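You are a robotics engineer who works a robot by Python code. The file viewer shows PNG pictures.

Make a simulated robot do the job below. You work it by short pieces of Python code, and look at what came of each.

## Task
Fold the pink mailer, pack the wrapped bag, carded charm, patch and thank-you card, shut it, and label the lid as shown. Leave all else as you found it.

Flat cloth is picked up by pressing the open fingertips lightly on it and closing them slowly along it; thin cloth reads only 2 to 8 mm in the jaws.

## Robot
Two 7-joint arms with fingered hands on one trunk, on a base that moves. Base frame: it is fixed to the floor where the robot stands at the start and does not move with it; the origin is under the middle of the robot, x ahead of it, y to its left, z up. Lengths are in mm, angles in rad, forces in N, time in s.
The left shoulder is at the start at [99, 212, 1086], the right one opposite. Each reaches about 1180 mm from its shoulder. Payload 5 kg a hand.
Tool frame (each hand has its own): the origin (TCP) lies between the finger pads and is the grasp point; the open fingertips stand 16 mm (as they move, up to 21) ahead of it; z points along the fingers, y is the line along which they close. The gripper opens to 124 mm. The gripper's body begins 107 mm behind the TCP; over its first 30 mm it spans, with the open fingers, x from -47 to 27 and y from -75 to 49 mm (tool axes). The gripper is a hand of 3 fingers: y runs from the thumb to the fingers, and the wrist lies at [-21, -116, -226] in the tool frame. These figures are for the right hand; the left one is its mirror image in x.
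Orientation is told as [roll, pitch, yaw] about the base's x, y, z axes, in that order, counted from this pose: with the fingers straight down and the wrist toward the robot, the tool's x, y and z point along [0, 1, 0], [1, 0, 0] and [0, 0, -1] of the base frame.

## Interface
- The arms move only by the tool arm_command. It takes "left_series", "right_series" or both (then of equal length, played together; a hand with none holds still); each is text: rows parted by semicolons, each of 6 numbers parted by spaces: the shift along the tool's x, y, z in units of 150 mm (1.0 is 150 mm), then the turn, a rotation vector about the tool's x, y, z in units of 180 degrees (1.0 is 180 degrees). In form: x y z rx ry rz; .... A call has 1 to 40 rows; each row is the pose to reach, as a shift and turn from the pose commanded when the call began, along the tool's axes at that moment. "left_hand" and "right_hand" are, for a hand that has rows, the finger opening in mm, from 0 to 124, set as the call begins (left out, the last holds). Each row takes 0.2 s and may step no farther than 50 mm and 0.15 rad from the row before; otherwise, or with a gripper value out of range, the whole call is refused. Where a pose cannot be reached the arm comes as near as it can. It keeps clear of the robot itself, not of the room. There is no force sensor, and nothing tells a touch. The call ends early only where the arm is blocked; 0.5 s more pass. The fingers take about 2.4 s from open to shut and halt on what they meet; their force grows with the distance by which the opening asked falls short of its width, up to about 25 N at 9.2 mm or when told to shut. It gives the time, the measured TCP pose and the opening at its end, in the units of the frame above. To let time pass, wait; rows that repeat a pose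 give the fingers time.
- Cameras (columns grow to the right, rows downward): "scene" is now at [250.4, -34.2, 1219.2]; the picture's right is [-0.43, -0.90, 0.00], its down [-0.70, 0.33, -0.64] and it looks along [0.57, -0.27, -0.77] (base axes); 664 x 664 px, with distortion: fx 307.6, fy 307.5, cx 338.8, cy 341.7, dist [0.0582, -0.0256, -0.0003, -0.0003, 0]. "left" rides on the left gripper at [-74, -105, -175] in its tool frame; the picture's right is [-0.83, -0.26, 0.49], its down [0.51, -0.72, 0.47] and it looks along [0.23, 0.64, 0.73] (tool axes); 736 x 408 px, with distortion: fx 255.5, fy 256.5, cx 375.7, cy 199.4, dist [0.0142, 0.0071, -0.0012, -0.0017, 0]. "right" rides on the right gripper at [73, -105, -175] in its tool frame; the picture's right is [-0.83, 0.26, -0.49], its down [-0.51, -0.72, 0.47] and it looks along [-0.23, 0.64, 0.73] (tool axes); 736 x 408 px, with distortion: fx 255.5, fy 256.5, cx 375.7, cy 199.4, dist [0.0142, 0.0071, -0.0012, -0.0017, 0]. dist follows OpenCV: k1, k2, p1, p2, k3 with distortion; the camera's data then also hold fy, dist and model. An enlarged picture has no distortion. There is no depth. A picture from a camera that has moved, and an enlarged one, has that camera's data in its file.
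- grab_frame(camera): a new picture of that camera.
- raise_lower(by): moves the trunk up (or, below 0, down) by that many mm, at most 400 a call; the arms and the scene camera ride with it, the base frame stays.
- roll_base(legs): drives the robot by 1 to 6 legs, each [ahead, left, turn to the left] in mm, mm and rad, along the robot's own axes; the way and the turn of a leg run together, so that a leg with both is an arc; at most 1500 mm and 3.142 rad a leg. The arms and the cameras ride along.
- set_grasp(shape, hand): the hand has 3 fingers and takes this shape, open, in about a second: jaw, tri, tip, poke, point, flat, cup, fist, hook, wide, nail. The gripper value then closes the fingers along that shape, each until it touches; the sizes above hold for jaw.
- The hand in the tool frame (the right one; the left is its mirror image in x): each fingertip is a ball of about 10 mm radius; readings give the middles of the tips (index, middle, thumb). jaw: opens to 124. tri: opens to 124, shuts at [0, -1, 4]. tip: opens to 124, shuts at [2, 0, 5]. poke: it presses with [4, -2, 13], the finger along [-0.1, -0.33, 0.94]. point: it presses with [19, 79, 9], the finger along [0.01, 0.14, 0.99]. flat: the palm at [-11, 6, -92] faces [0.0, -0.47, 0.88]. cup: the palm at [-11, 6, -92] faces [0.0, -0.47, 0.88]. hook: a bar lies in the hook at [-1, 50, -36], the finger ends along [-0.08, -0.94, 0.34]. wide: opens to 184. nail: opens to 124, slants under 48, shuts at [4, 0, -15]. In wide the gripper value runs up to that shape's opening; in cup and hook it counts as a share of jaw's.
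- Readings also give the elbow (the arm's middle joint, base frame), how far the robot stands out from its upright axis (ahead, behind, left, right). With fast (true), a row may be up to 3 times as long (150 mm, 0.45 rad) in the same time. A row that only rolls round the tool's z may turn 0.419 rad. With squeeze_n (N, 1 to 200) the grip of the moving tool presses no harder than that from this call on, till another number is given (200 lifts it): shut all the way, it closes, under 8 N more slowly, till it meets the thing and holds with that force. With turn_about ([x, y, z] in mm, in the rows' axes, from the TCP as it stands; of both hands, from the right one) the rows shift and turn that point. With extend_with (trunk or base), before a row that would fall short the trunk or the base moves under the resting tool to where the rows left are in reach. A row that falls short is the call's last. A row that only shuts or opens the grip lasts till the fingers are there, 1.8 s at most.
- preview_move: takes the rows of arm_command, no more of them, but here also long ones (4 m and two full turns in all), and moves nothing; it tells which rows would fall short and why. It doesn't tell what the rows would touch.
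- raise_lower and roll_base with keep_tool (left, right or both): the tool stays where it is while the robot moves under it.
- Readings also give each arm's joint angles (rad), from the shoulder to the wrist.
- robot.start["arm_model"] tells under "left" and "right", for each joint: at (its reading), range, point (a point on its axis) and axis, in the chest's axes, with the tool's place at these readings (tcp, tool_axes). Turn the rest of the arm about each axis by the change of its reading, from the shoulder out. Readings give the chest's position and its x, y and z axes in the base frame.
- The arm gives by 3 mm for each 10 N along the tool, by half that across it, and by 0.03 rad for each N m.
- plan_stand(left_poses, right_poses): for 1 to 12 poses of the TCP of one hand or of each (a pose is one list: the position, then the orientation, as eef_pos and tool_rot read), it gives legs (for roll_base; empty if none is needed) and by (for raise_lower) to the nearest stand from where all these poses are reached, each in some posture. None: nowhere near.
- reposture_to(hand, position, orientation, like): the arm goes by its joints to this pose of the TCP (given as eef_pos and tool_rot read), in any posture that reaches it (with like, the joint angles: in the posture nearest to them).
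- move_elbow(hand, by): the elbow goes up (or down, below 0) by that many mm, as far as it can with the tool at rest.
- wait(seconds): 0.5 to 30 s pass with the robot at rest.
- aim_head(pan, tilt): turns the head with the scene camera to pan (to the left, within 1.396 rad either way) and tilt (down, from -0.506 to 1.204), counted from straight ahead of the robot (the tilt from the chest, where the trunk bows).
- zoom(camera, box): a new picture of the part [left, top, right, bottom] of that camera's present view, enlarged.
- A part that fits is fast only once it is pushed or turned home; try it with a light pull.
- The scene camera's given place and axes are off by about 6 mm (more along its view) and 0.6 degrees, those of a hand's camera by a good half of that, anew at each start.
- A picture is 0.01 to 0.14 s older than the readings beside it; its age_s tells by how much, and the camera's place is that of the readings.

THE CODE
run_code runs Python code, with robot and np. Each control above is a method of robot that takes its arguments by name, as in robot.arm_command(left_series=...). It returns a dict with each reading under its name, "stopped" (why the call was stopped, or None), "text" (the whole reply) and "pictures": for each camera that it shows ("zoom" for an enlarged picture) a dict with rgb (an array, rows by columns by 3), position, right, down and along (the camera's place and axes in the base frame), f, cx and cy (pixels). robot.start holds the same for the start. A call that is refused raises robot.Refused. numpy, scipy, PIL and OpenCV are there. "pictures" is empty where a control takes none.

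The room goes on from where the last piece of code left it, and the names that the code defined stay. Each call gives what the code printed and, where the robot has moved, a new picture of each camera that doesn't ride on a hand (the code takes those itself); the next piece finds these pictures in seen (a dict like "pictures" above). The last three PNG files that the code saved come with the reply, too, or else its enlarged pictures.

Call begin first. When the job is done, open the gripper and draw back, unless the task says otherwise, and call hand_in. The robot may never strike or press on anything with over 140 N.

Request:
begin()

```text
The code runs in /workdir/runs/start0.
clock: 0.0
left_eef_pos: [777.2, -120.2, 1027.2]
left_tool_rot: [0.0, -0.001, 0.001]
left_width: 123.7
left_shape: jaw
left_fingertips: [[-8.1, 70.7, 3.6], [16.0, 71.5, 4.9], [0.4, -72.2, 1.8]]
left_joint angles: [1.929, 0.108, -0.86, 1.695, 0.606, -2.011, 0.998]
left_elbow: [566.6, 237.8, 982.3]
right_eef_pos: [478.0, -619.3, 985.7]
right_tool_rot: [-0.001, 0.0, 0.0]
right_width: 123.7
right_shape: jaw
right_fingertips: [[9.0, 71.1, 4.3], [-16.6, 72.5, 4.1], [0.5, -71.6, 2.1]]
right_joint angles: [1.304, 2.278, -0.859, 2.108, 2.056, -0.623, -0.058]
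right_elbow: [-65.4, -594.2, 1327.2]
trunk travel left (down, up): [-275.0, 288.0]
robot x, y, heading: [0.3, 1.1, 0.001]
stands out: [873.0, 297.0, 316.0, 713.0]
chest position: [82.4, -0.1, 1098.7]
chest axes: [[0.8074, 0.0, -0.59], [0.0, 1.0, 0.0], [0.59, 0.0, 0.8074]]
head pan, tilt: [-0.442, 0.881]
at 0 s; pictures: scene
```

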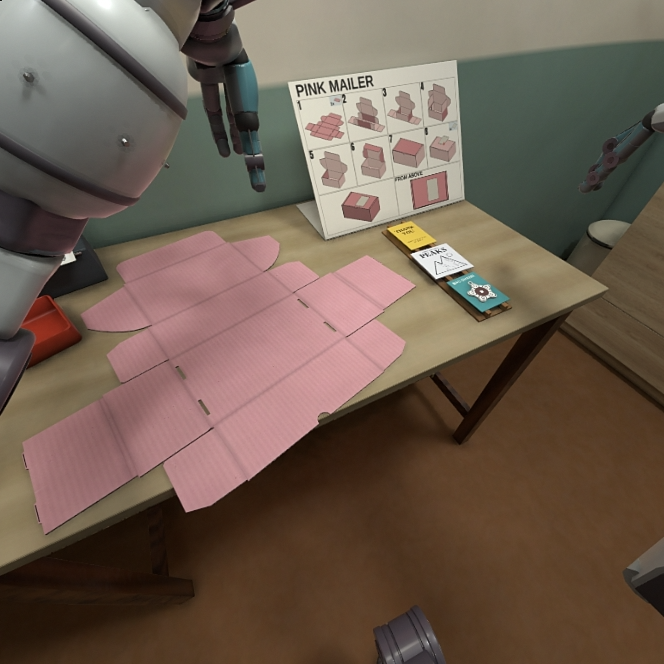

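```python
import json
print({k:(v if k not in('pictures','text') else None) for k,v in robot.start.items()})
r=robot.zoom(camera='scene',box=[280,50,480,250])
from PIL import Image
Image.fromarray(r['pictures']['zoom']['rgb']).save('z1.png')
print(r['pictures']['zoom']['rgb'].shape, r['text'])
```

```text
{'stopped': None, 'text': None, 'clock': 0.0, 'left_eef_pos': [777.2, -120.2, 1027.2], 'left_tool_rot': [0.0, -0.001, 0.001], 'left_width': 123.7, 'left_shape': 'jaw', 'left_fingertips': [[-8.1, 70.7, 3.6], [16.0, 71.5, 4.9], [0.4, -72.2, 1.8]], 'left_joint angles': [1.929, 0.108, -0.86, 1.695, 0.606, -2.011, 0.998], 'left_elbow': [566.6, 237.8, 982.3], 'right_eef_pos': [478.0, -619.3, 985.7], 'right_tool_rot': [-0.001, 0.0, 0.0], 'right_width': 123.7, 'right_shape': 'jaw', 'right_fingertips': [[9.0, 71.1, 4.3], [-16.6, 72.5, 4.1], [0.5, -71.6, 2.1]], 'right_joint angles': [1.304, 2.278, -0.859, 2.108, 2.056, -0.623, -0.058], 'right_elbow': [-65.4, -594.2, 1327.2], 'trunk travel left (down, up)': [-275.0, 288.0], 'robot x, y, heading': [0.3, 1.1, 0.001], 'stands out': [873.0, 297.0, 316.0, 713.0], 'chest position': [82.4, -0.1, 1098.7], 'chest axes': [[0.8074, 0.0, -0.59], [0.0, 1.0, 0.0], [0.59, 0.0, 0.8074]], 'head pan, tilt': [-0.442, 0.881], 'pictures': None, 'arm_model': {'left': {'at': [1.92824, 0.10856, -0.85992, 1.69437, 0.60598, -2.0101, 0.99868], 'range': [[-1.15192, 2.96706], [-0.40143, 2.56563], [-2.56563, 2.56563], [0.03491, 2.51327], [-2.86234, 2.86234], [-2.00713, 2.00713], [-3.00197, 3.00197]], 'point': [[20.0, 127.9, 0.0], [20.0, 211.7, 0.0], [153.6, 227.3, 49.9], [460.1, 236.5, 189.4], [455.1, 129.5, 288.3], [375.6, -99.0, 466.1], [428.2, -99.0, 450.2]], 'axis': [[0.0, -1.0, 0.0], [-0.3499, 0.0, 0.9368], [-0.9313, -0.1083, -0.3478], [0.3313, -0.6487,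 -0.6852], [0.265, 0.7609, -0.5922], [-0.2435, -0.5415, -0.8047], [-0.9571, 0.0, 0.2897]], 'slides': [False, False, False, False, False, False, False], 'tcp': [602.1, -120.4, 352.4], 'tool_axes': [[-0.0001, 1.0, 0.0], [0.8073, 0.0001, 0.5901], [0.5901, 0.0, -0.8073]]}, 'right': {'at': [1.30411, 2.27731, -0.85905, 2.10801, 2.05617, -0.62361, -0.05742], 'range': [[-1.15192, 2.96706], [-0.40143, 2.56563], [-2.56563, 2.56563], [0.03491, 2.51327], [-2.86234, 2.86234], [-2.00713, 2.00713], [-3.00197, 3.00197]], 'point': [[20.0, -128.0, 0.0], [20.0, -211.7, 0.0], [-69.9, -320.9, 24.6], [-253.5, -593.3, 99.0], [-125.8, -630.4, 158.8], [158.2, -640.4, 255.8], [210.9, -640.4, 239.9]], 'axis': [[0.0, -1.0, 0.0], [-0.2636, 0.0, -0.9646], [-0.6263, -0.7606, 0.1711], [-0.2796, 0.424, 0.8614], [0.9457, -0.0331, 0.3232], [-0.016, -0.9983, -0.0554], [0.9573, 0.0007, -0.2892]], 'slides': [False, False, False, False, False, False, False], 'tcp': [384.8, -618.9, 142.2], 'tool_axes': [[-0.0006, 1.0, 0.0004], [0.8071, 0.0002, 0.5904], [0.5904, 0.0007, -0.8071]]}}}
(664, 664, 3) 3.36 times; it has an f, cx and cy of its own
at 0 s; pictures: z1.png
```

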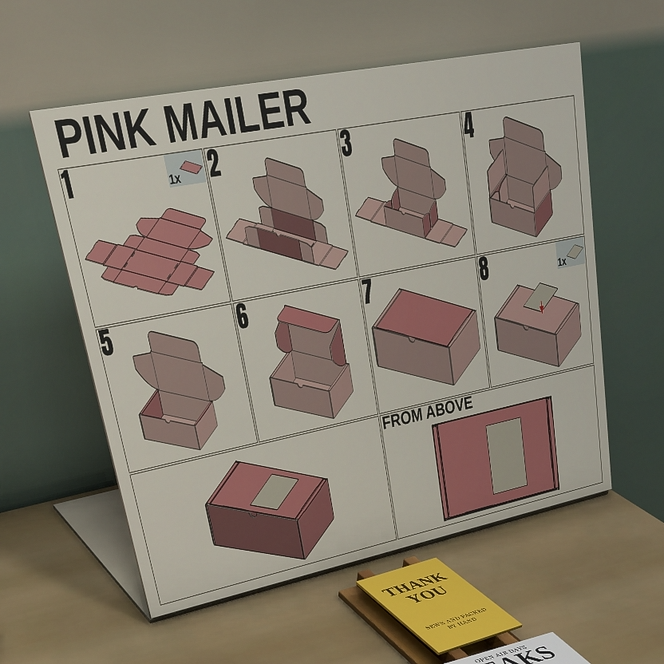

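```python
def Z(box,name,cam='scene'):
    r=robot.zoom(camera=cam,box=box)
    p=r['pictures']['zoom']
    Image.fromarray(p['rgb']).save(name)
    return p
a=Z([295,85,395,185],'z1.png')
a=Z([370,70,470,170],'z2.png')
a=Z([385,155,470,240],'z3.png')
```

```text
at 0 s; pictures: z1.png, z2.png, z3.png
```

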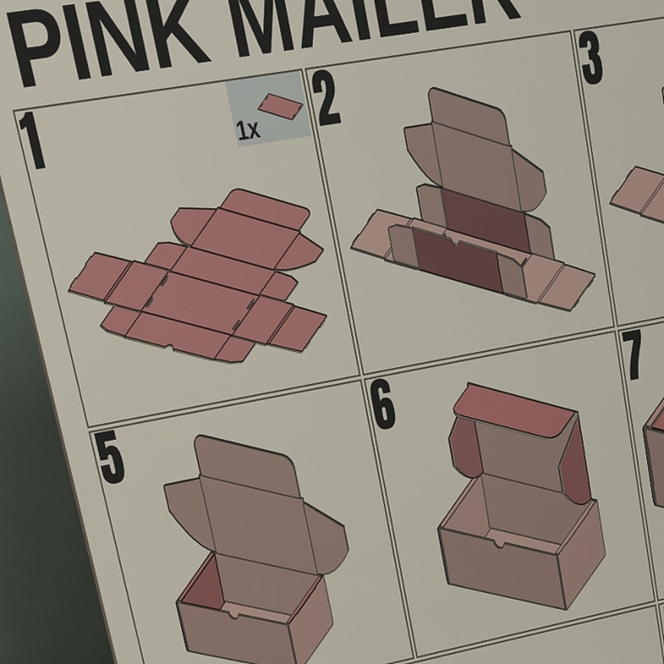

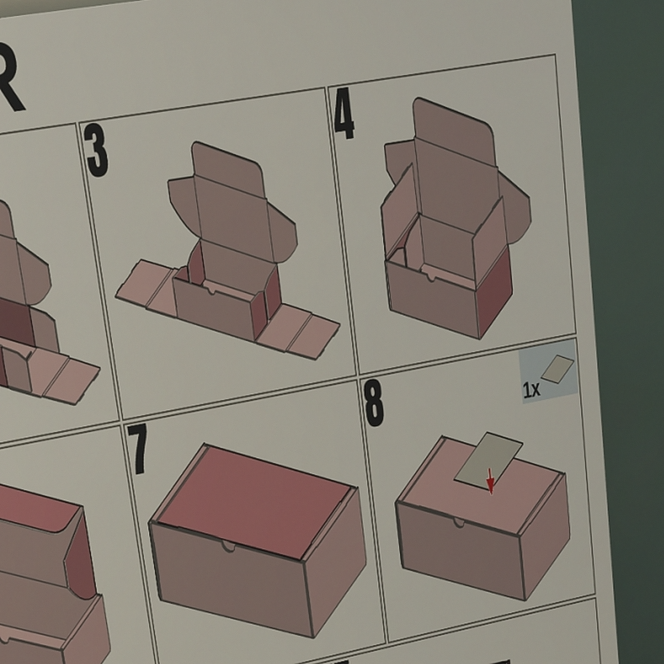

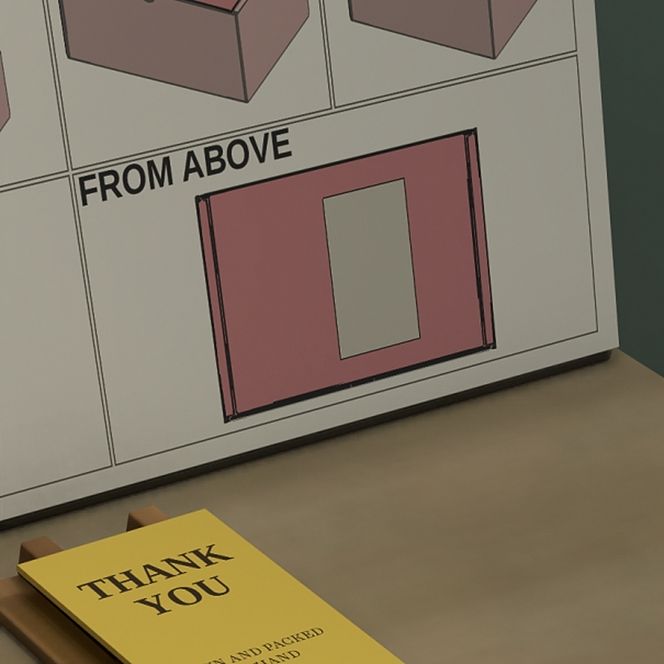

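```python
lib = r'''
import numpy as np, cv2, time
from PIL import Image, ImageDraw
from scipy.spatial.transform import Rotation as Rot
R0=np.array([[0,1,0],[1,0,0],[0,0,-1]],float).T
def rpy2R(rpy): return Rot.from_euler('xyz',rpy).as_matrix()@R0
def R2rpy(R): return Rot.from_matrix(R@R0.T).as_euler('xyz')
def unit(v):
    v=np.array(v,float); return v/np.linalg.norm(v)
def Rzy(z,y):
    z=unit(z); y=np.array(y,float); y=unit(y-z*(y@z)); x=np.cross(y,z); return np.array([x,y,z]).T
def rotax(ax,deg): return Rot.from_rotvec(unit(ax)*np.radians(deg)).as_matrix()
'''
open('/workdir/lib0.py','w').write(lib)
exec(lib)
S={'r':robot.start}
for c in ['left','right']:
    r=robot.grab_frame(camera=c)
    print(r.keys()); print({k:v for k,v in r['pictures'][c].items() if k!='rgb'})
    Image.fromarray(r['pictures'][c]['rgb']).save(c+'.png')
print({k:v for k,v in robot.start['pictures']['scene'].items() if k!='rgb'})
import time
```

```text
dict_keys(['stopped', 'text', 'taken', 'pictures'])
{'position': array([ 672.1, -194.1, 1200.5]), 'right': array([-0.2619, -0.8293, -0.4936]), 'down': array([-0.7202,  0.5084, -0.4721]), 'along': array([ 0.6425,  0.2319, -0.7304]), 'f': 255.5, 'cx': 375.7, 'cy': 199.4, 'fy': 256.5, 'dist': array([ 0.0142,  0.0071, -0.0012, -0.0017,  0.    ]), 'model': 'radial', 'age_s': 0.027}
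dict_keys(['stopped', 'text', 'taken', 'pictures'])
{'position': array([ 370.9, -544.2, 1161.4]), 'right': array([ 0.2619, -0.8307,  0.4913]), 'down': array([-0.7212, -0.5068, -0.4722]), 'along': array([ 0.6413, -0.2306, -0.7319]), 'f': 255.5, 'cx': 375.7, 'cy': 199.4, 'fy': 256.5, 'dist': array([ 0.0142,  0.0071, -0.0012, -0.0017,  0.    ]), 'model': 'radial', 'age_s': 0.016}
{'position': array([ 250.4,  -34.2, 1219.2]), 'right': array([-0.427 , -0.9043,  0.    ]), 'down': array([-0.698 ,  0.3296, -0.6357]), 'along': array([ 0.5749, -0.2715, -0.7719]), 'f': 307.6, 'cx': 338.8, 'cy': 341.7, 'fy': 307.5, 'dist': array([ 0.0582, -0.0256, -0.0003, -0.0003,  0.    ]), 'model': 'radial', 'age_s': 0.026}
at 0 s; pictures: left.png, right.png
```

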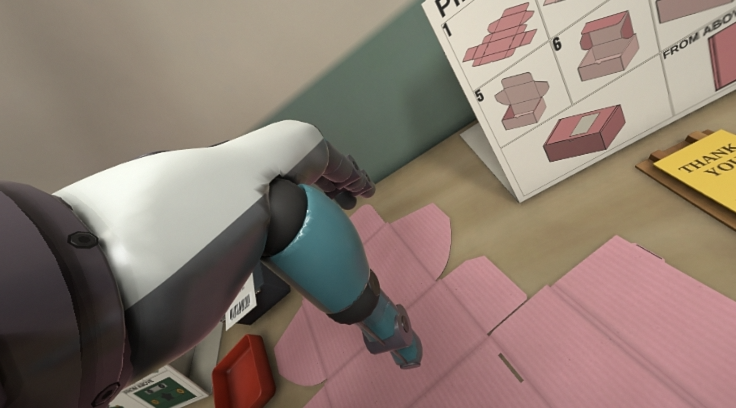

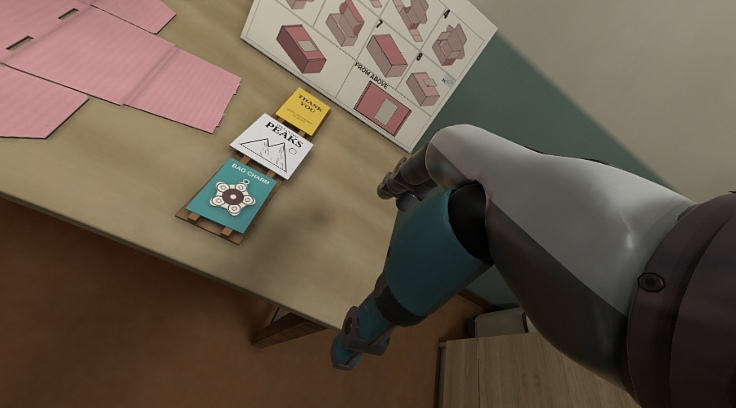

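```python
lib1 = r'''
CMD={}
def meas(h,r=None):
    r=r or S['r']
    return np.array(r[h+'_eef_pos'],float), rpy2R(r[h+'_tool_rot'])
def sync(h=None):
    for k in ([h] if h else ['left','right']): CMD[k]=meas(k)
def upd(r):
    if 'left_eef_pos' in r: S['r']=r
    return r
def st():
    r=S['r']
    for h in ['left','right']:
        p,R=meas(h); cp,cR=CMD[h]
        print(h,'p',p.round(1),'z',R[:,2].round(2),'y',R[:,1].round(2),'w',r[h+'_width'],r[h+'_shape'],'err',(p-cp).round(1),round(np.degrees(Rot.from_matrix(R@cR.T).magnitude()),1),'elb',np.round(r[h+'_elbow']),'q',np.round(r[h+'_joint angles'],2))
    print('clock',r['clock'],'base',r['robot x, y, heading'],'trunk',r['trunk travel left (down, up)'])
def interp(a,b,t):
    p=a[0]+(b[0]-a[0])*t
    rv=Rot.from_matrix(b[1]@a[1].T).as_rotvec()
    return p, Rot.from_rotvec(rv*t).as_matrix()@a[1]
def dist(a,b):
    return np.linalg.norm(a[0]-b[0]), Rot.from_matrix(b[1]@a[1].T).magnitude()
def rowstr(base,poses):
    p0,Rb=base; out=[]
    for p,R in poses:
        d=Rb.T@(p-p0)/150; rv=Rot.from_matrix(Rb.T@R).as_rotvec()/np.pi
        out.append(' '.join('%.5f'%v for v in list(d)+list(rv)))
    return '; '.join(out)
def norm_wp(h,w):
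    if w is None: return None
    if isinstance(w,tuple): w=[w]
    out=[]; last=CMD[h]
    for q in w:
        p=last[0] if q[0] is None else np.array(q[0],float)
        R=last[1] if (len(q)<2 or q[1] is None) else q[1]
        last=(p,R); out.append(last)
    return out
def plan_rows(L,Rr,step,astep):
    W={'left':norm_wp('left',L),'right':norm_wp('right',Rr)}
    W={h:w for h,w in W.items() if w}
    n=max(len(w) for w in W.values())
    for h in W:
        W[h]=W[h]+[W[h][-1]]*(n-len(W[h]))
    rows={h:[] for h in W}; last={h:CMD[h] for h in W}
    for i in range(n):
        k=1
        for h in W:
            d,a=dist(last[h],W[h][i]); k=max(k,int(np.ceil(d/step-1e-6)),int(np.ceil(a/astep-1e-6)))
        for h in W:
            for j in range(1,k+1): rows[h].append(interp(last[h],W[h][i],j/k))
            last[h]=W[h][i]
    return rows
def mv(L=None,R=None,lh=None,rh=None,step=40,astep=0.13,hold=0,quiet=False,**kw):
    rows=plan_rows(L,R,step,astep)
    for h in rows: rows[h]=rows[h]+[rows[h][-1]]*hold
    n=len(next(iter(rows.values()))); i=0
    while i<n:
        m=min(40,n-i)
        # keep the total turn per call under 170 degrees
        while m>1 and any(max(dist(CMD[h],q)[1] for q in rows[h][i:i+m])>2.9 for h in rows): m-=1
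        a=dict(kw)
        for h in rows: a[h+'_series']=rowstr(CMD[h],rows[h][i:i+m])
        if lh is not None and 'left' in rows: a['left_hand']=lh
        if rh is not None and 'right' in rows: a['right_hand']=rh
        r=upd(robot.arm_command(**a))
        if r['stopped']:
            print('STOPPED:',r['stopped']); print(r['text'][:400])
            for h in rows: sync(h)
            st(); return False
        for h in rows: CMD[h]=rows[h][i+m-1]
        i+=m
    bad=False
    for h in rows:
        d,a=dist(meas(h),CMD[h])
        if d>4 or a>0.05: print('!! off',h,(meas(h)[0]-CMD[h][0]).round(1),round(np.degrees(a),1))
    return True
def pv(L=None,R=None,step=150,astep=0.5):
    rows=plan_rows(L,R,step,astep)
    a={h+'_series':rowstr(CMD[h],rows[h]) for h in rows}
    r=robot.preview_move(**a); return r['text']
def rel(h,d): return (CMD[h][0]+np.array(d,float),CMD[h][1])
def grip(h,w,n=2,**kw):
    return mv(**{('L' if h=='left' else 'R'):[CMD[h]],('lh' if h=='left' else 'rh'):w},hold=n-1,**kw)
def shape(h,s):
    r=upd(robot.set_grasp(shape=s,hand=h))
    if r['stopped']: print('STOPPED',r['stopped'])
    return r
def head(pan,tilt):
    r=upd(robot.aim_head(pan=pan,tilt=tilt)); return r
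def repos(h,p,R,like=None):
    a=dict(hand=h,position=[float(v) for v in p],orientation=[float(v) for v in R2rpy(R)])
    if like is not None: a['like']=[float(v) for v in like]
    r=upd(robot.reposture_to(**a))
    if r['stopped']: print('STOPPED',r['stopped'])
    sync(h); return r
def G(cam='scene',name=None):
    p=robot.grab_frame(camera=cam)['pictures'][cam]
    if name: Image.fromarray(p['rgb']).save(name)
    return p
def Z(box,name=None,cam='scene'):
    p=robot.zoom(camera=cam,box=[int(v) for v in box])['pictures']['zoom']
    if name: Image.fromarray(p['rgb']).save(name)
    return p
def Kd(c):
    K=np.array([[c['f'],0,c['cx']],[0,c.get('fy',c['f']),c['cy']],[0,0,1]],float)
    return K,np.array(c.get('dist',np.zeros(5)),float)
def camR(c): return np.array([c['right'],c['down'],c['along']],float)
def ray(c,uv):
    K,d=Kd(c)
    n=cv2.undistortPointsIter(np.array([[uv]],float),K,d,None,None,(cv2.TERM_CRITERIA_COUNT|cv2.TERM_CRITERIA_EPS,50,1e-9))[0,0]
    return np.array(c['position'],float), unit(camR(c).T@np.array([n[0],n[1],1]))
def onz(c,uv,z):
    o,d=ray(c,uv); return o+d*(z-o[2])/d[2]
def onplane(c,uv,p0,n):
    o,d=ray(c,uv); n=np.array(n,float); return o+d*((np.array(p0)-o)@n)/(d@n)
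def proj(c,P):
    P=np.atleast_2d(np.array(P,float)); K,d=Kd(c)
    X=(P-np.array(c['position']))@camR(c).T
    uv=cv2.projectPoints(X.reshape(-1,1,3),np.zeros(3),np.zeros(3),K,d)[0].reshape(-1,2)
    return uv
def tri(*obs):
    A=np.zeros((3,3)); b=np.zeros(3); rs=[ray(c,uv) for c,uv in obs]
    for o,d in rs:
        M=np.eye(3)-np.outer(d,d); A+=M; b+=M@o
    P=np.linalg.solve(A,b)
    return P,[round(float(np.linalg.norm(np.cross(P-o,d))),1) for o,d in rs]
def ortho(c,z,xr,yr,s=1.0,name=None,grid=50):
    # picture from above: up is +x, left is +y
    xs=np.arange(xr[1],xr[0],-1/s); ys=np.arange(yr[1],yr[0],-1/s)
    X,Y=np.meshgrid(xs,ys,indexing='ij'); P=np.stack([X,Y,np.full_like(X,z)],-1).reshape(-1,3)
    Xc=(P-np.array(c['position']))@camR(c).T; K,d=Kd(c)
    x=Xc[:,0]/Xc[:,2]; y=Xc[:,1]/Xc[:,2]; r2=x*x+y*y
    f=1+d[0]*r2+d[1]*r2**2+d[4]*r2**3
    xd=x*f+2*d[2]*x*y+d[3]*(r2+2*x*x); yd=y*f+d[2]*(r2+2*y*y)+2*d[3]*x*y
    u=K[0,0]*xd+K[0,2]; v=K[1,1]*yd+K[1,2]; bad=(Xc[:,2]<=0)|(r2>3.2); u[bad]=-10
    im=cv2.remap(c['rgb'],u.reshape(X.shape).astype(np.float32),v.reshape(X.shape).astype(np.float32),cv2.INTER_CUBIC)
    if name:
        I=Image.fromarray(im); D=ImageDraw.Draw(I,'RGBA')
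        if grid:
            for xx in range(int(np.ceil(xr[0]/grid))*grid,int(xr[1])+1,grid):
                v=(xr[1]-xx)*s; D.line([(0,v),(I.width,v)],fill=(0,255,255,70)); D.text((2,v),str(xx),fill=(255,255,0,255))
            for yy in range(int(np.ceil(yr[0]/grid))*grid,int(yr[1])+1,grid):
                u=(yr[1]-yy)*s; D.line([(u,0),(u,I.height)],fill=(0,255,255,70)); D.text((u+2,2),str(yy),fill=(255,255,0,255))
        I.save(name)
    return im
np.set_printoptions(suppress=True,precision=3,linewidth=160)
'''
open('/workdir/lib1.py','w').write(lib1)
exec(lib1)
sync()
sc0=robot.start['pictures']['scene']
print(pv(L=[([700,100,1100],R0),([520,560,1050],R0)]))
```

```text
every row is in reach
left fingertips at the last pose, as now bent (base frame): [[591.0, 551.0, 1046.0], [592.0, 576.0, 1045.0], [448.0, 560.0, 1048.0]]
at 0 s; pictures: scene
```

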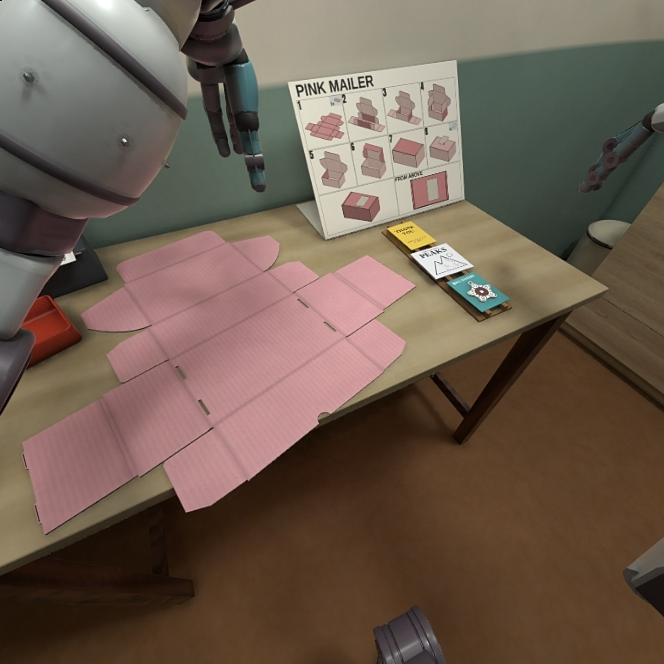

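```python
cl0=G('left'); cr0=G('right')
print(tri((sc0,(415,286)),(cr0,(217,133))))
print(tri((sc0,(366,255)),(cr0,(241,78)),(cl0,(616,236))))
mv(L=[([680,50,1120],R0),([500,520,1120],R0)])
st()
head(0,0.85)
sc1=G('scene','s.png'); cl1=G('left','l.png')
```

```text
(array([ 628.963, -384.75 ,  803.986]), [1.8, 1.8])
(array([ 763.454, -341.631,  804.926]), [2.5, 1.7, 2.4])
left p [ 500.1  519.2 1120.2] z [ 0. -0. -1.] y [1. 0. 0.] w 123.7 jaw err [ 0.1 -0.8  0.2] 0.1 elb [  49.  689. 1100.] q [ 2.31  1.74 -1.01  2.14  1.66 -1.55  0.42]
right p [ 476.2 -620.   985.7] z [ 0.  0. -1.] y [1. 0. 0.] w 123.8 jaw err [-1.8 -0.7  0. ] 0.1 elb [ -64. -592. 1326.] q [ 1.31  2.28 -0.86  2.11  2.06 -0.62 -0.06]
clock 4.5 base [0.3, 1.1, 0.001] trunk [-275.0, 288.0]
at 6 s; pictures: scene, s.png, l.png
```

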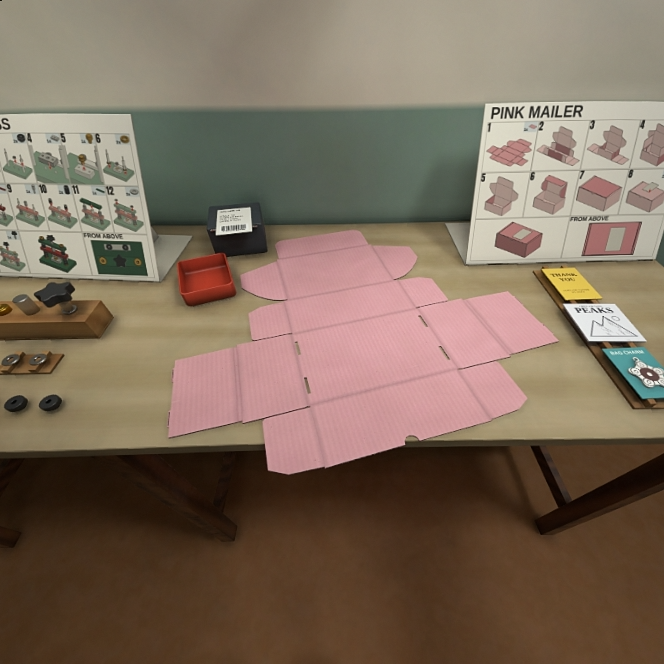

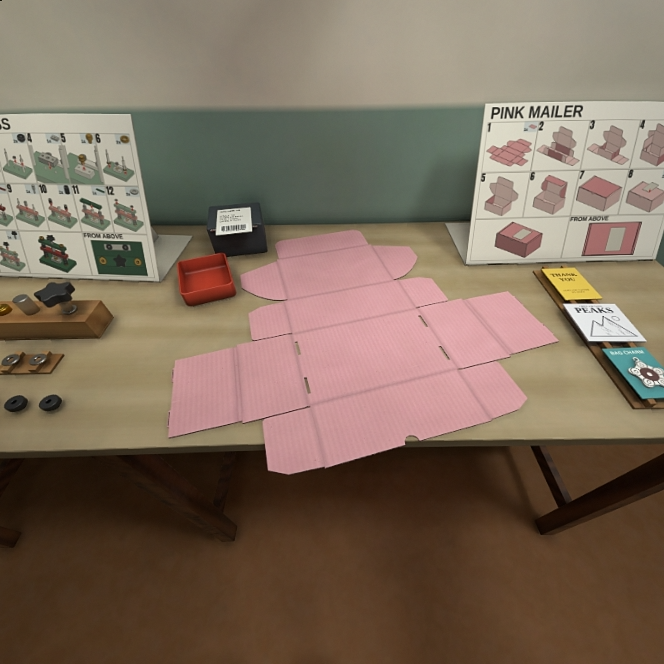

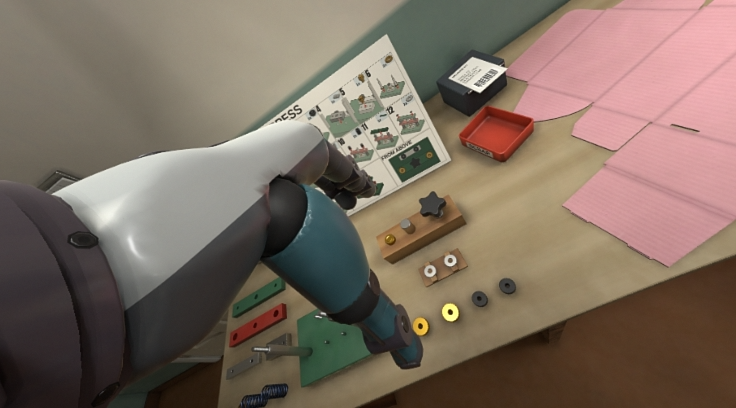

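```python
a=Z([165,190,285,310],'z1.png')
head(0.9,0.6); sA=G('scene','s1.png')
head(-1.0,0.6); sB=G('scene','s2.png')
```

```text
at 10 s; pictures: scene, z1.png, s1.png, s2.png
```

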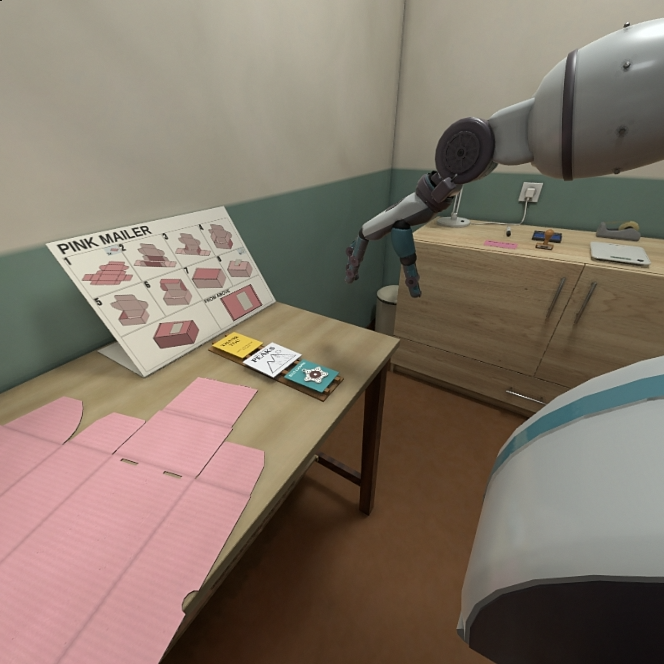

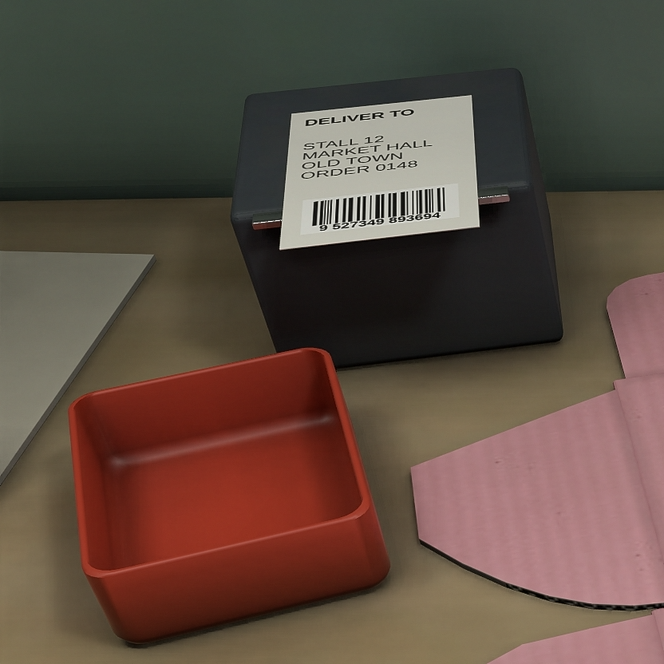

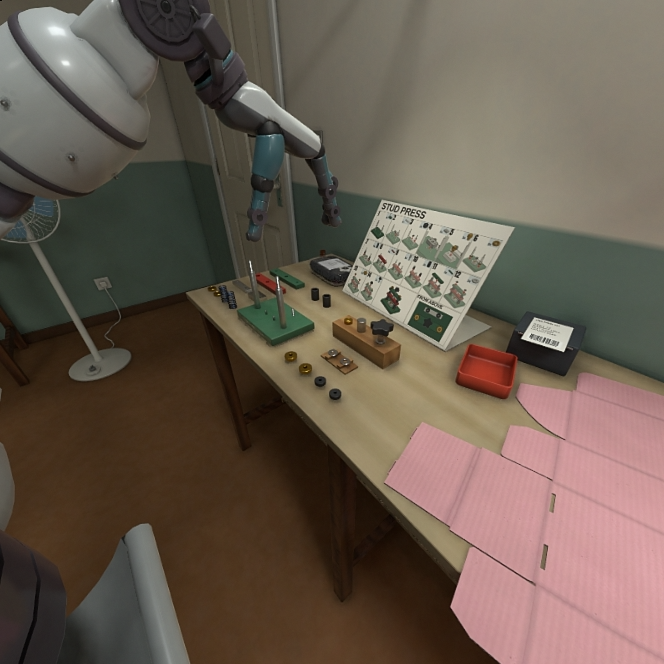

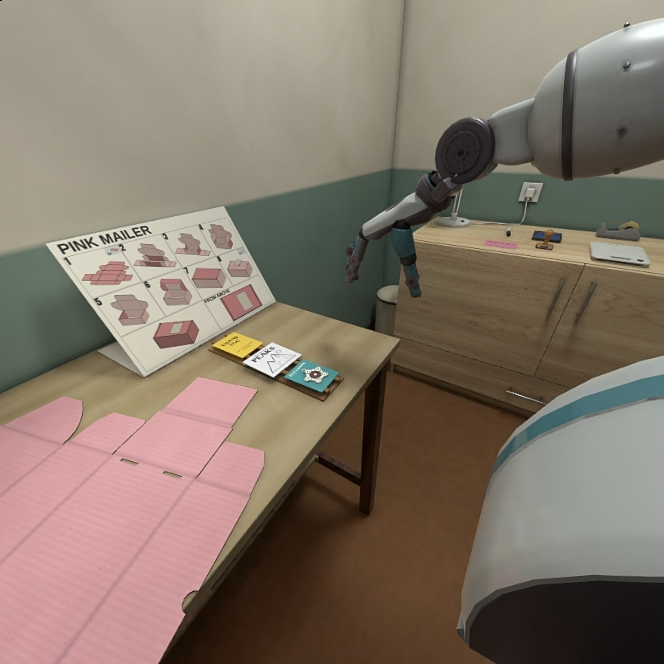

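```python
a=Z([430,130,664,364],'z1.png')
head(0.9,0.6)
a=Z([280,220,380,320],'z2.png')
head(1.39,0.45); sC=G('scene','s1.png')
```

```text
at 13 s; pictures: scene, z1.png, z2.png, s1.png
```

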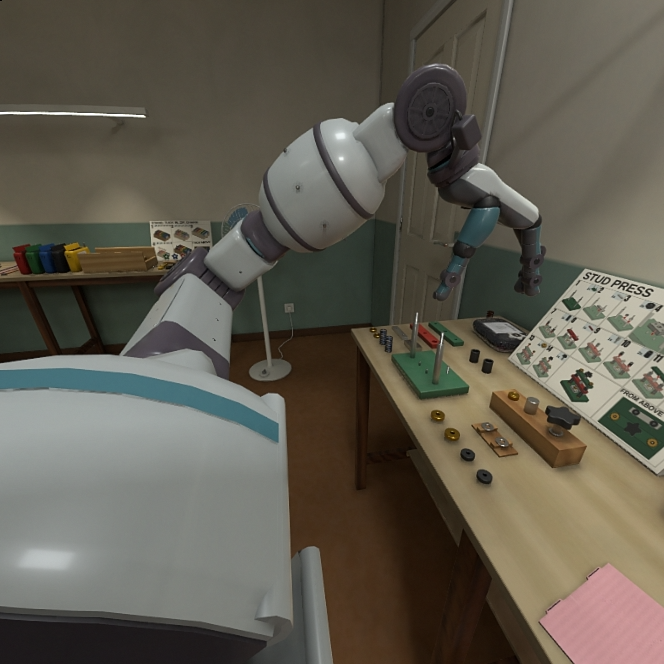

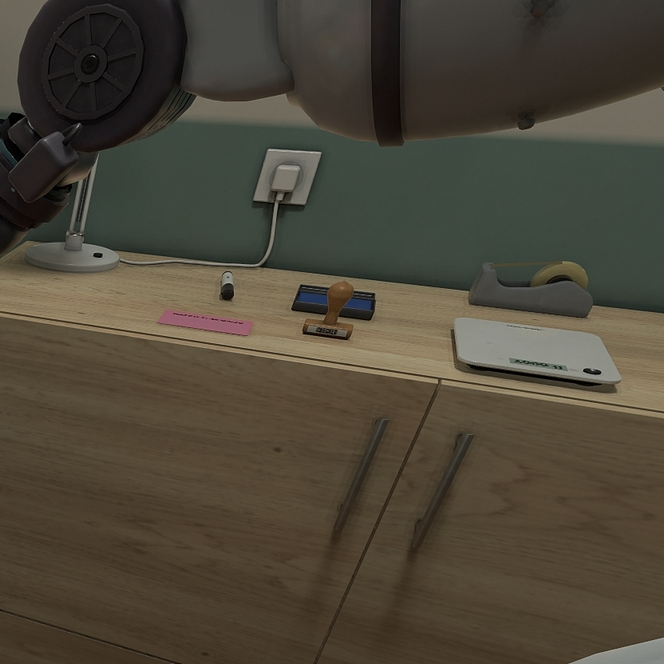

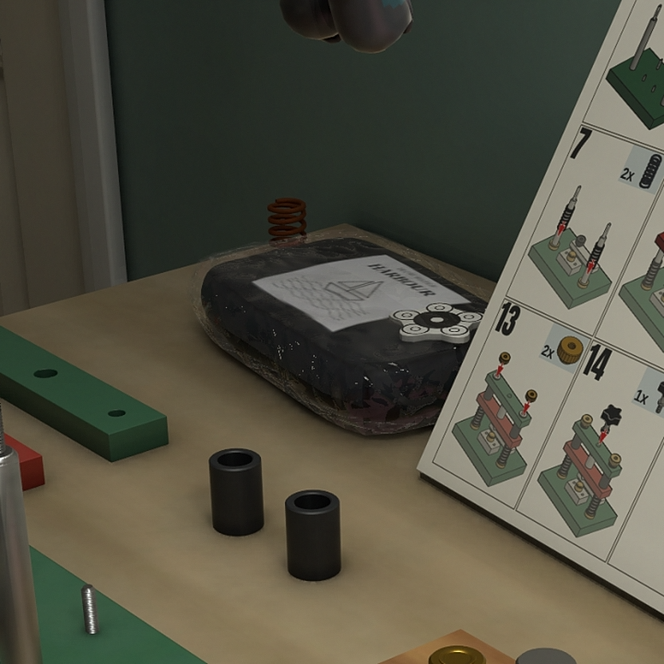

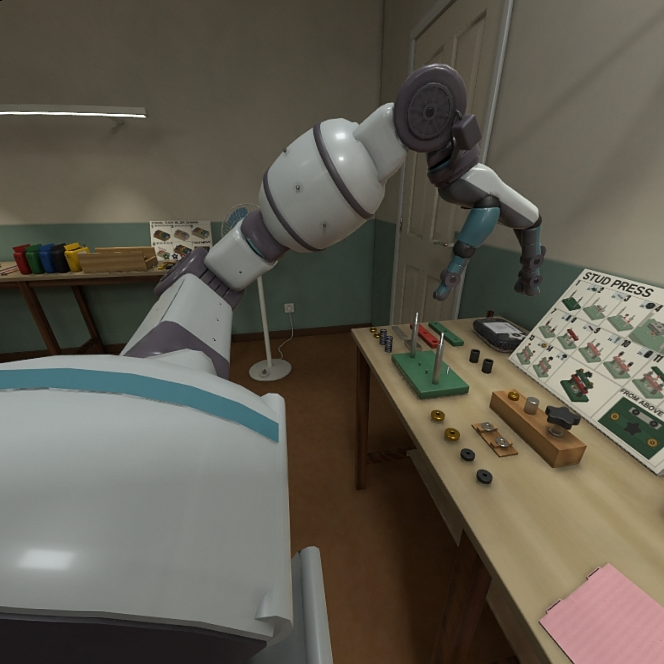

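```python
head(0,0.85)
sc1=G('scene')
def mosaic(boxes,z,xr,yr,s,name,grid=50,cam='scene'):
    acc=None
    for b in boxes:
        c=Z(b,cam=cam); im=ortho(c,z,xr,yr,s).astype(float)
        c2=dict(c); w=np.zeros(c['rgb'].shape,np.uint8); w[6:-6,6:-6]=255; c2['rgb']=w
        m=(ortho(c2,z,xr,yr,s)[...,:1]>250).astype(float)
        if acc is None: acc=im*m; W=m
        else: acc+=im*m; W=W+m
    im=(acc/np.maximum(W,1)).astype(np.uint8)
    I=Image.fromarray(im); D=ImageDraw.Draw(I,'RGBA')
    if grid:
        for xx in range(int(np.ceil(xr[0]/grid))*grid,int(xr[1])+1,grid):
            v=(xr[1]-xx)*s; D.line([(0,v),(I.width,v)],fill=(0,255,255,50)); D.text((2,v),str(xx),fill=(255,255,0,255))
        for yy in range(int(np.ceil(yr[0]/grid))*grid,int(yr[1])+1,grid):
            u=(yr[1]-yy)*s; D.line([(u,0),(u,I.height)],fill=(0,255,255,50)); D.text((u+2,2),str(yy),fill=(255,255,0,255))
    I.save(name); return im
boxes=[[x,y,x+180,y+180] for x in (140,300,460) for y in (190,330)]
M0=mosaic(boxes,804,(380,1080),(-600,400),1.4,'m.png')
print(Z([165,190,285,310]).keys())
```

```text
dict_keys(['position', 'right', 'down', 'along', 'f', 'cx', 'cy', 'age_s', 'rgb'])
at 15 s; pictures: scene, m.png
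```

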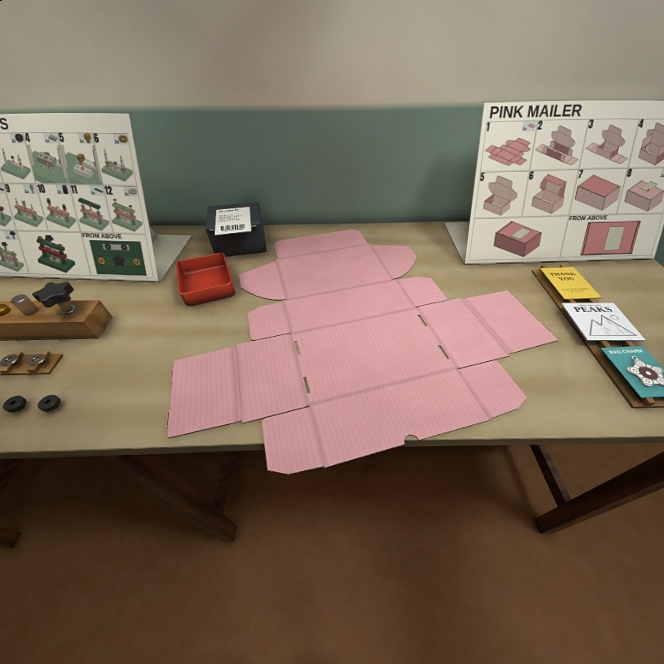

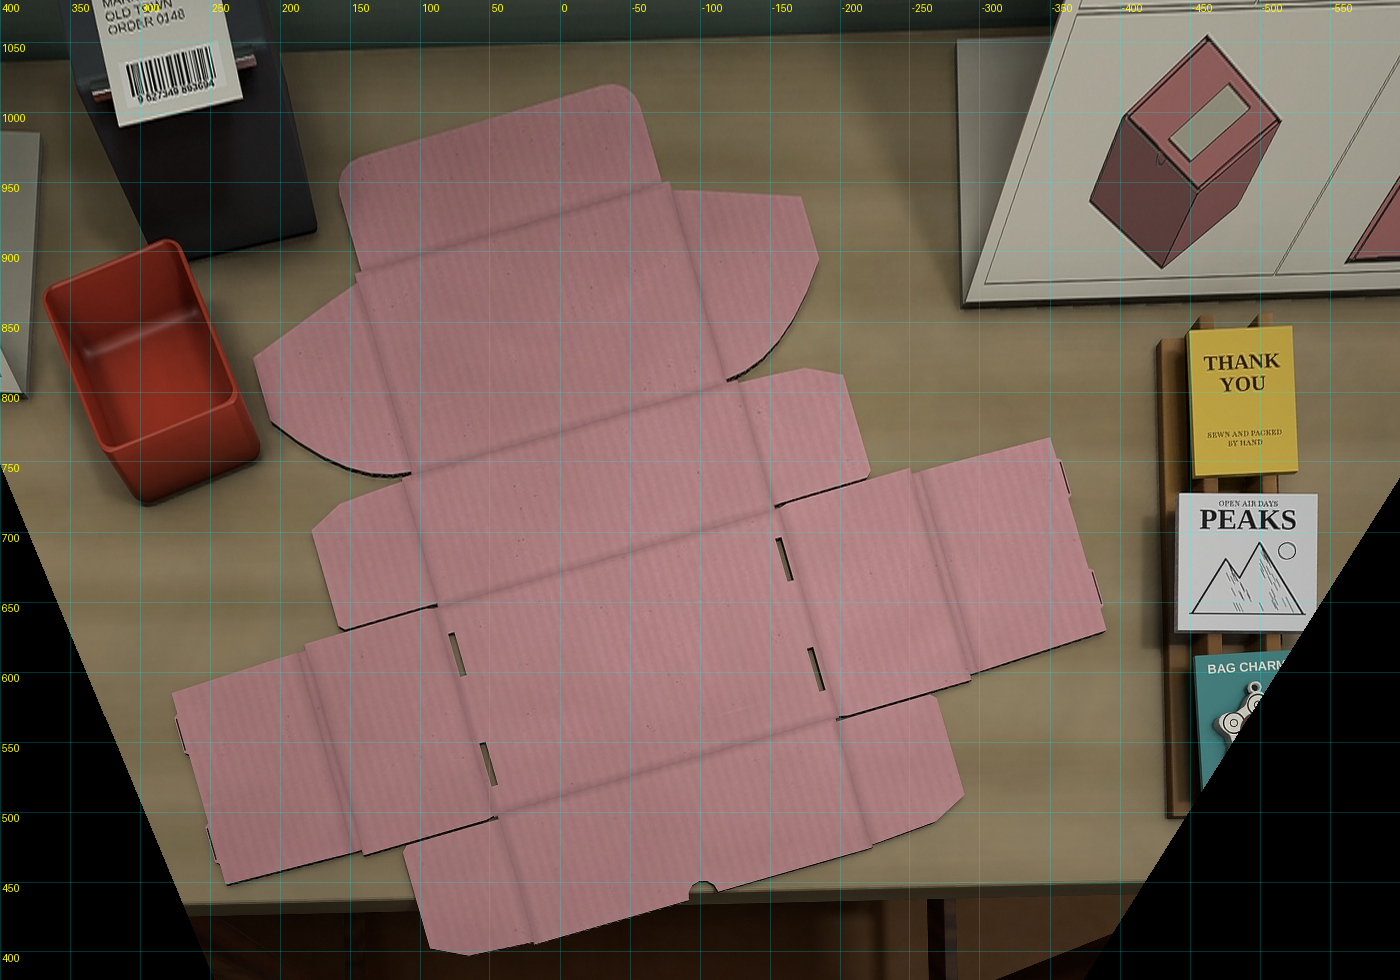

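```python
a=Z([155,330,275,450],'z1.png')
a=Z([250,330,350,480],'z2.png')
a=Z([440,280,570,410],'z3.png')
```

```text
at 15 s; pictures: z1.png, z2.png, z3.png
```

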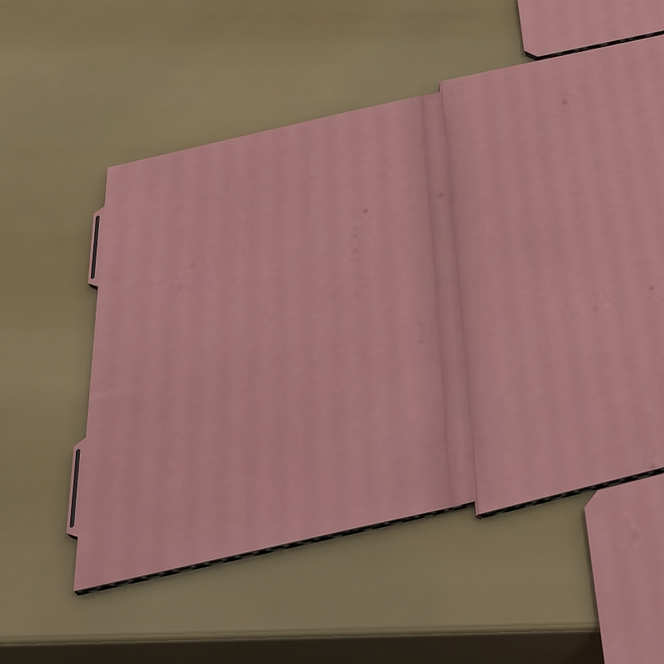

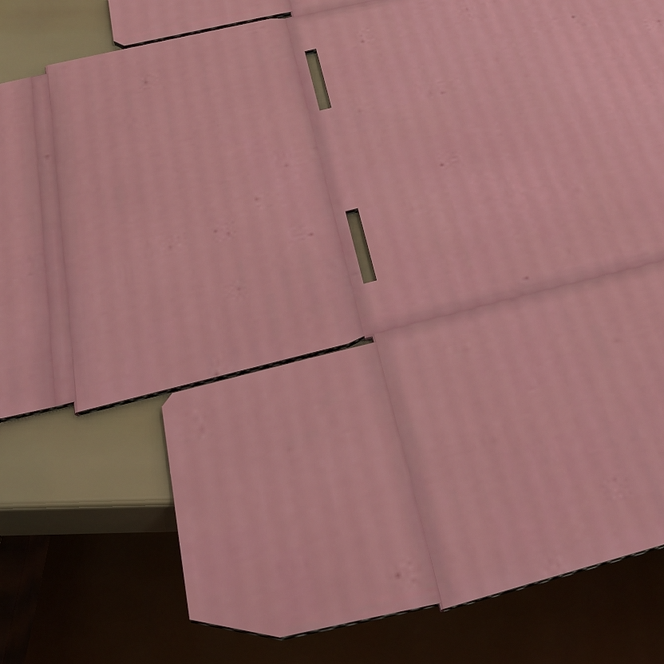

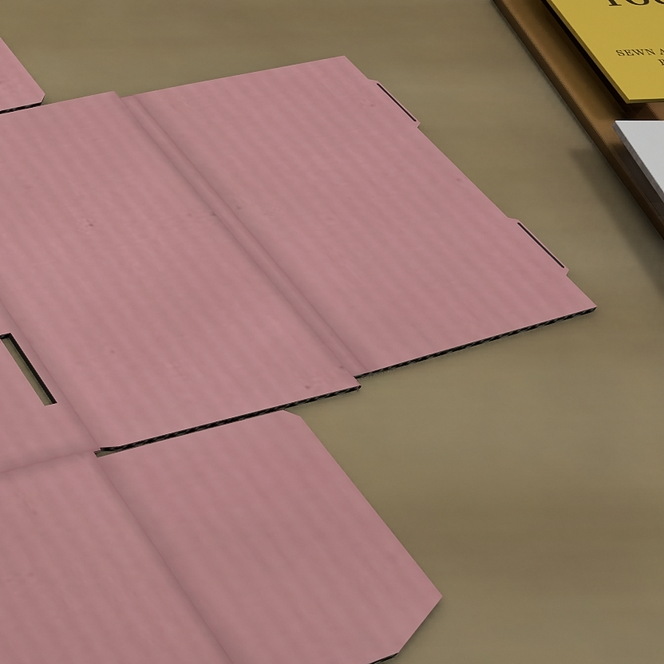

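```python
Ry=lambda d: rotax([0,0,1],d)
Rt=Ry(80)@R0
print(pv(R=[([600,-300,1000],Ry(40)@R0),([620,-20,960],Rt)]))
mv(R=[([600,-300,1000],Ry(40)@R0),([620,-20,960],Rt)])
head(-0.1,0.45)
st()
```

```text
every row is in reach
right fingertips at the last pose, as now bent (base frame): [[623.0, 52.0, 957.0], [648.0, 49.0, 956.0], [607.0, -90.0, 959.0]]
left p [ 498.8  519.7 1120.5] z [ 0.  0. -1.] y [1. 0. 0.] w 123.7 jaw err [-1.2 -0.3  0.5] 0.1 elb [  46.  691. 1100.] q [ 2.32  1.74 -1.02  2.14  1.66 -1.55  0.42]
right p [618.7 -21.1 961.6] z [-0.    0.01 -1.  ] y [0.17 0.98 0.  ] w 123.8 jaw err [-1.3 -1.1  1.6] 0.3 elb [ 400. -502. 1321.] q [-0.23  2.43  0.93  2.06  2.29 -0.62 -0.48]
clock 20.4 base [0.3, 1.1, 0.001] trunk [-275.0, 288.0]
at 20 s; pictures: scene
```

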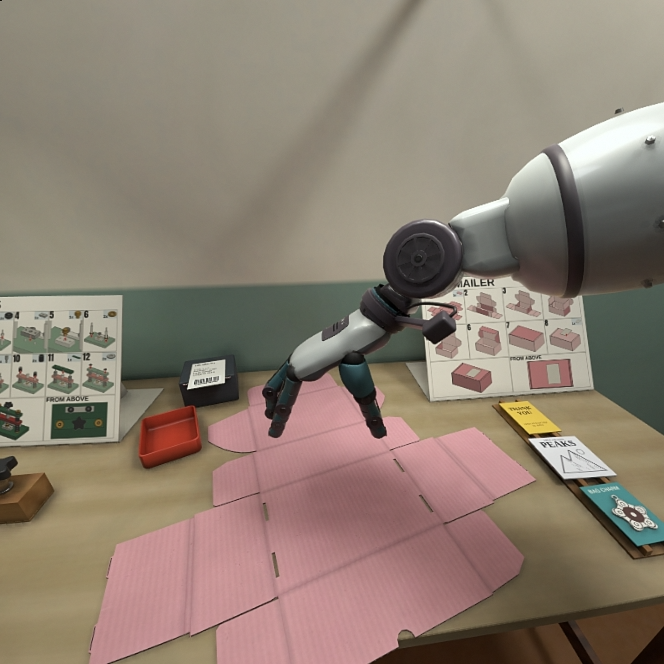

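```python
lib2=r'''
def planeview(c,O,ex,ey,xr,yr,s=2.0,grid=20):
    # picture of the plane O+a*ex+b*ey; a grows to the right, b downward
    A,B=np.meshgrid(np.arange(xr[0],xr[1],1/s),np.arange(yr[0],yr[1],1/s))
    P=(np.array(O)[None,None]+A[...,None]*np.array(ex)+B[...,None]*np.array(ey)).reshape(-1,3)
    Xc=(P-np.array(c['position']))@camR(c).T; K,d=Kd(c)
    x=Xc[:,0]/Xc[:,2]; y=Xc[:,1]/Xc[:,2]; r2=x*x+y*y
    f=1+d[0]*r2+d[1]*r2**2+d[4]*r2**3
    xd=x*f+2*d[2]*x*y+d[3]*(r2+2*x*x); yd=y*f+d[2]*(r2+2*y*y)+2*d[3]*x*y
    u=K[0,0]*xd+K[0,2]; v=K[1,1]*yd+K[1,2]; u[(Xc[:,2]<=0)|(r2>3.2)]=-10
    im=cv2.remap(c['rgb'],u.reshape(A.shape).astype(np.float32),v.reshape(A.shape).astype(np.float32),cv2.INTER_CUBIC)
    I=Image.fromarray(im); D=ImageDraw.Draw(I,'RGBA')
    if grid:
        for a in range(int(np.ceil(xr[0]/grid))*grid,int(xr[1])+1,grid):
            u=(a-xr[0])*s; D.line([(u,0),(u,I.height)],fill=(0,255,255,110 if a==0 else 45)); D.text((u+2,2),str(a),fill=(255,255,0,255))
        for b in range(int(np.ceil(yr[0]/grid))*grid,int(yr[1])+1,grid):
            v=(b-yr[0])*s; D.line([(0,v),(I.width,v)],fill=(0,255,255,110 if b==0 else 45)); D.text((2,v),str(b),fill=(255,255,0,255))
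    return I
def zoomat(P,half,cam='scene',c=None,name=None):
    c=c or G(cam); uv=proj(c,P)[0]; H,W=c['rgb'].shape[:2]
    hw=half; hh=half*H/W
    u=np.clip(uv[0],hw,W-hw); v=np.clip(uv[1],hh,H-hh)
    return Z([u-hw,v-hh,u+hw,v+hh],name,cam)
def tile(ims,cols,name):
    ims=[Image.fromarray(i) if isinstance(i,np.ndarray) else i for i in ims]
    w=max(i.width for i in ims); h=max(i.height for i in ims); rows=(len(ims)+cols-1)//cols
    T=Image.new('RGB',(w*cols,h*rows))
    for k,i in enumerate(ims): T.paste(i,((k%cols)*w,(k//cols)*h))
    T.save(name)
def tips(h):
    p,R=meas(h); return p+np.array(S['r'][h+'_fingertips'])@R.T
'''
open('/workdir/lib2.py','w').write(lib2); exec(lib2)
Rs=Rzy([-0.4,0,-0.917],[0,1,0])
mv(R=[([580,20,1040],Rs)])
def sideview(h,label=''):
    p,R=meas(h); c=zoomat(p-R[:,2]*70,115)
    I=planeview(c,p,-R[:,1],R[:,2],(-130,130),(-190,40),2.0)
    D=ImageDraw.Draw(I)
    for t in S['r'][h+'_fingertips']:
        u=(-t[1]+130)*2; v=(t[2]+190)*2; D.ellipse([u-20,v-20,u+20,v+20],outline=(255,0,0))
    D.text((200,20),label+' w=%.1f'%S['r'][h+'_width'],fill=(255,0,0)); print(label,S['r'][h+'_width'],S['r'][h+'_fingertips'])
    return I
ims=[]
ims.append(sideview('right','jaw'))
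grip('right',40); ims.append(sideview('right','jaw'))
grip('right',0); ims.append(sideview('right','jaw'))
shape('right','nail'); ims.append(sideview('right','nail'))
grip('right',40); ims.append(sideview('right','nail'))
grip('right',10); ims.append(sideview('right','nail'))
tile(ims,3,'h1.png')
ims=[]
for s_ in ['poke','point','flat','hook','wide','tip']:
    shape('right',s_); ims.append(sideview('right',s_))
tile(ims,3,'h2.png')
```

```text
jaw 123.9 [[9.0, 71.1, 4.3], [-16.6, 72.5, 4.1], [0.5, -71.6, 2.1]]
jaw 40.4 [[7.7, 29.7, 4.5], [-14.9, 30.3, 4.9], [-0.2, -31.1, 2.6]]
jaw 0.0 [[6.7, 6.7, 4.2], [-14.7, 2.2, 3.5], [-2.3, -5.3, 3.0]]
nail 111.8 [[1.3, 65.9, 4.3], [-12.4, -4.9, -55.8], [0.7, -63.5, 3.9]]
nail 40.8 [[5.3, 29.9, -15.6], [-12.8, -3.6, -57.1], [3.2, -31.6, -16.3]]
nail 10.3 [[4.5, 15.3, -14.0], [-12.8, -3.6, -57.1], [3.5, -16.3, -15.7]]
poke 0.0 [[4.0, 9.0, 5.4], [-12.9, -4.1, -50.1], [13.8, 0.9, -46.3]]
point 0.0 [[19.8, 82.9, -2.4], [-14.3, -7.5, -65.8], [24.5, 39.9, -31.8]]
flat 0.0 [[15.9, 118.1, -29.4], [-14.9, 125.7, -18.1], [51.1, 68.8, -58.0]]
hook 39.9 [[11.4, 43.2, -19.1], [-14.2, 47.8, -11.2], [60.8, 61.3, -51.9]]
wide 153.3 [[8.2, 98.9, -18.2], [-15.1, 100.2, -16.5], [9.8, -96.7, -12.2]]
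tip 122.0 [[-0.2, 72.1, 3.3], [-13.9, -1.7, -52.0], [1.5, -73.3, 2.1]]
at 39 s; pictures: scene, h1.png, h2.png
```

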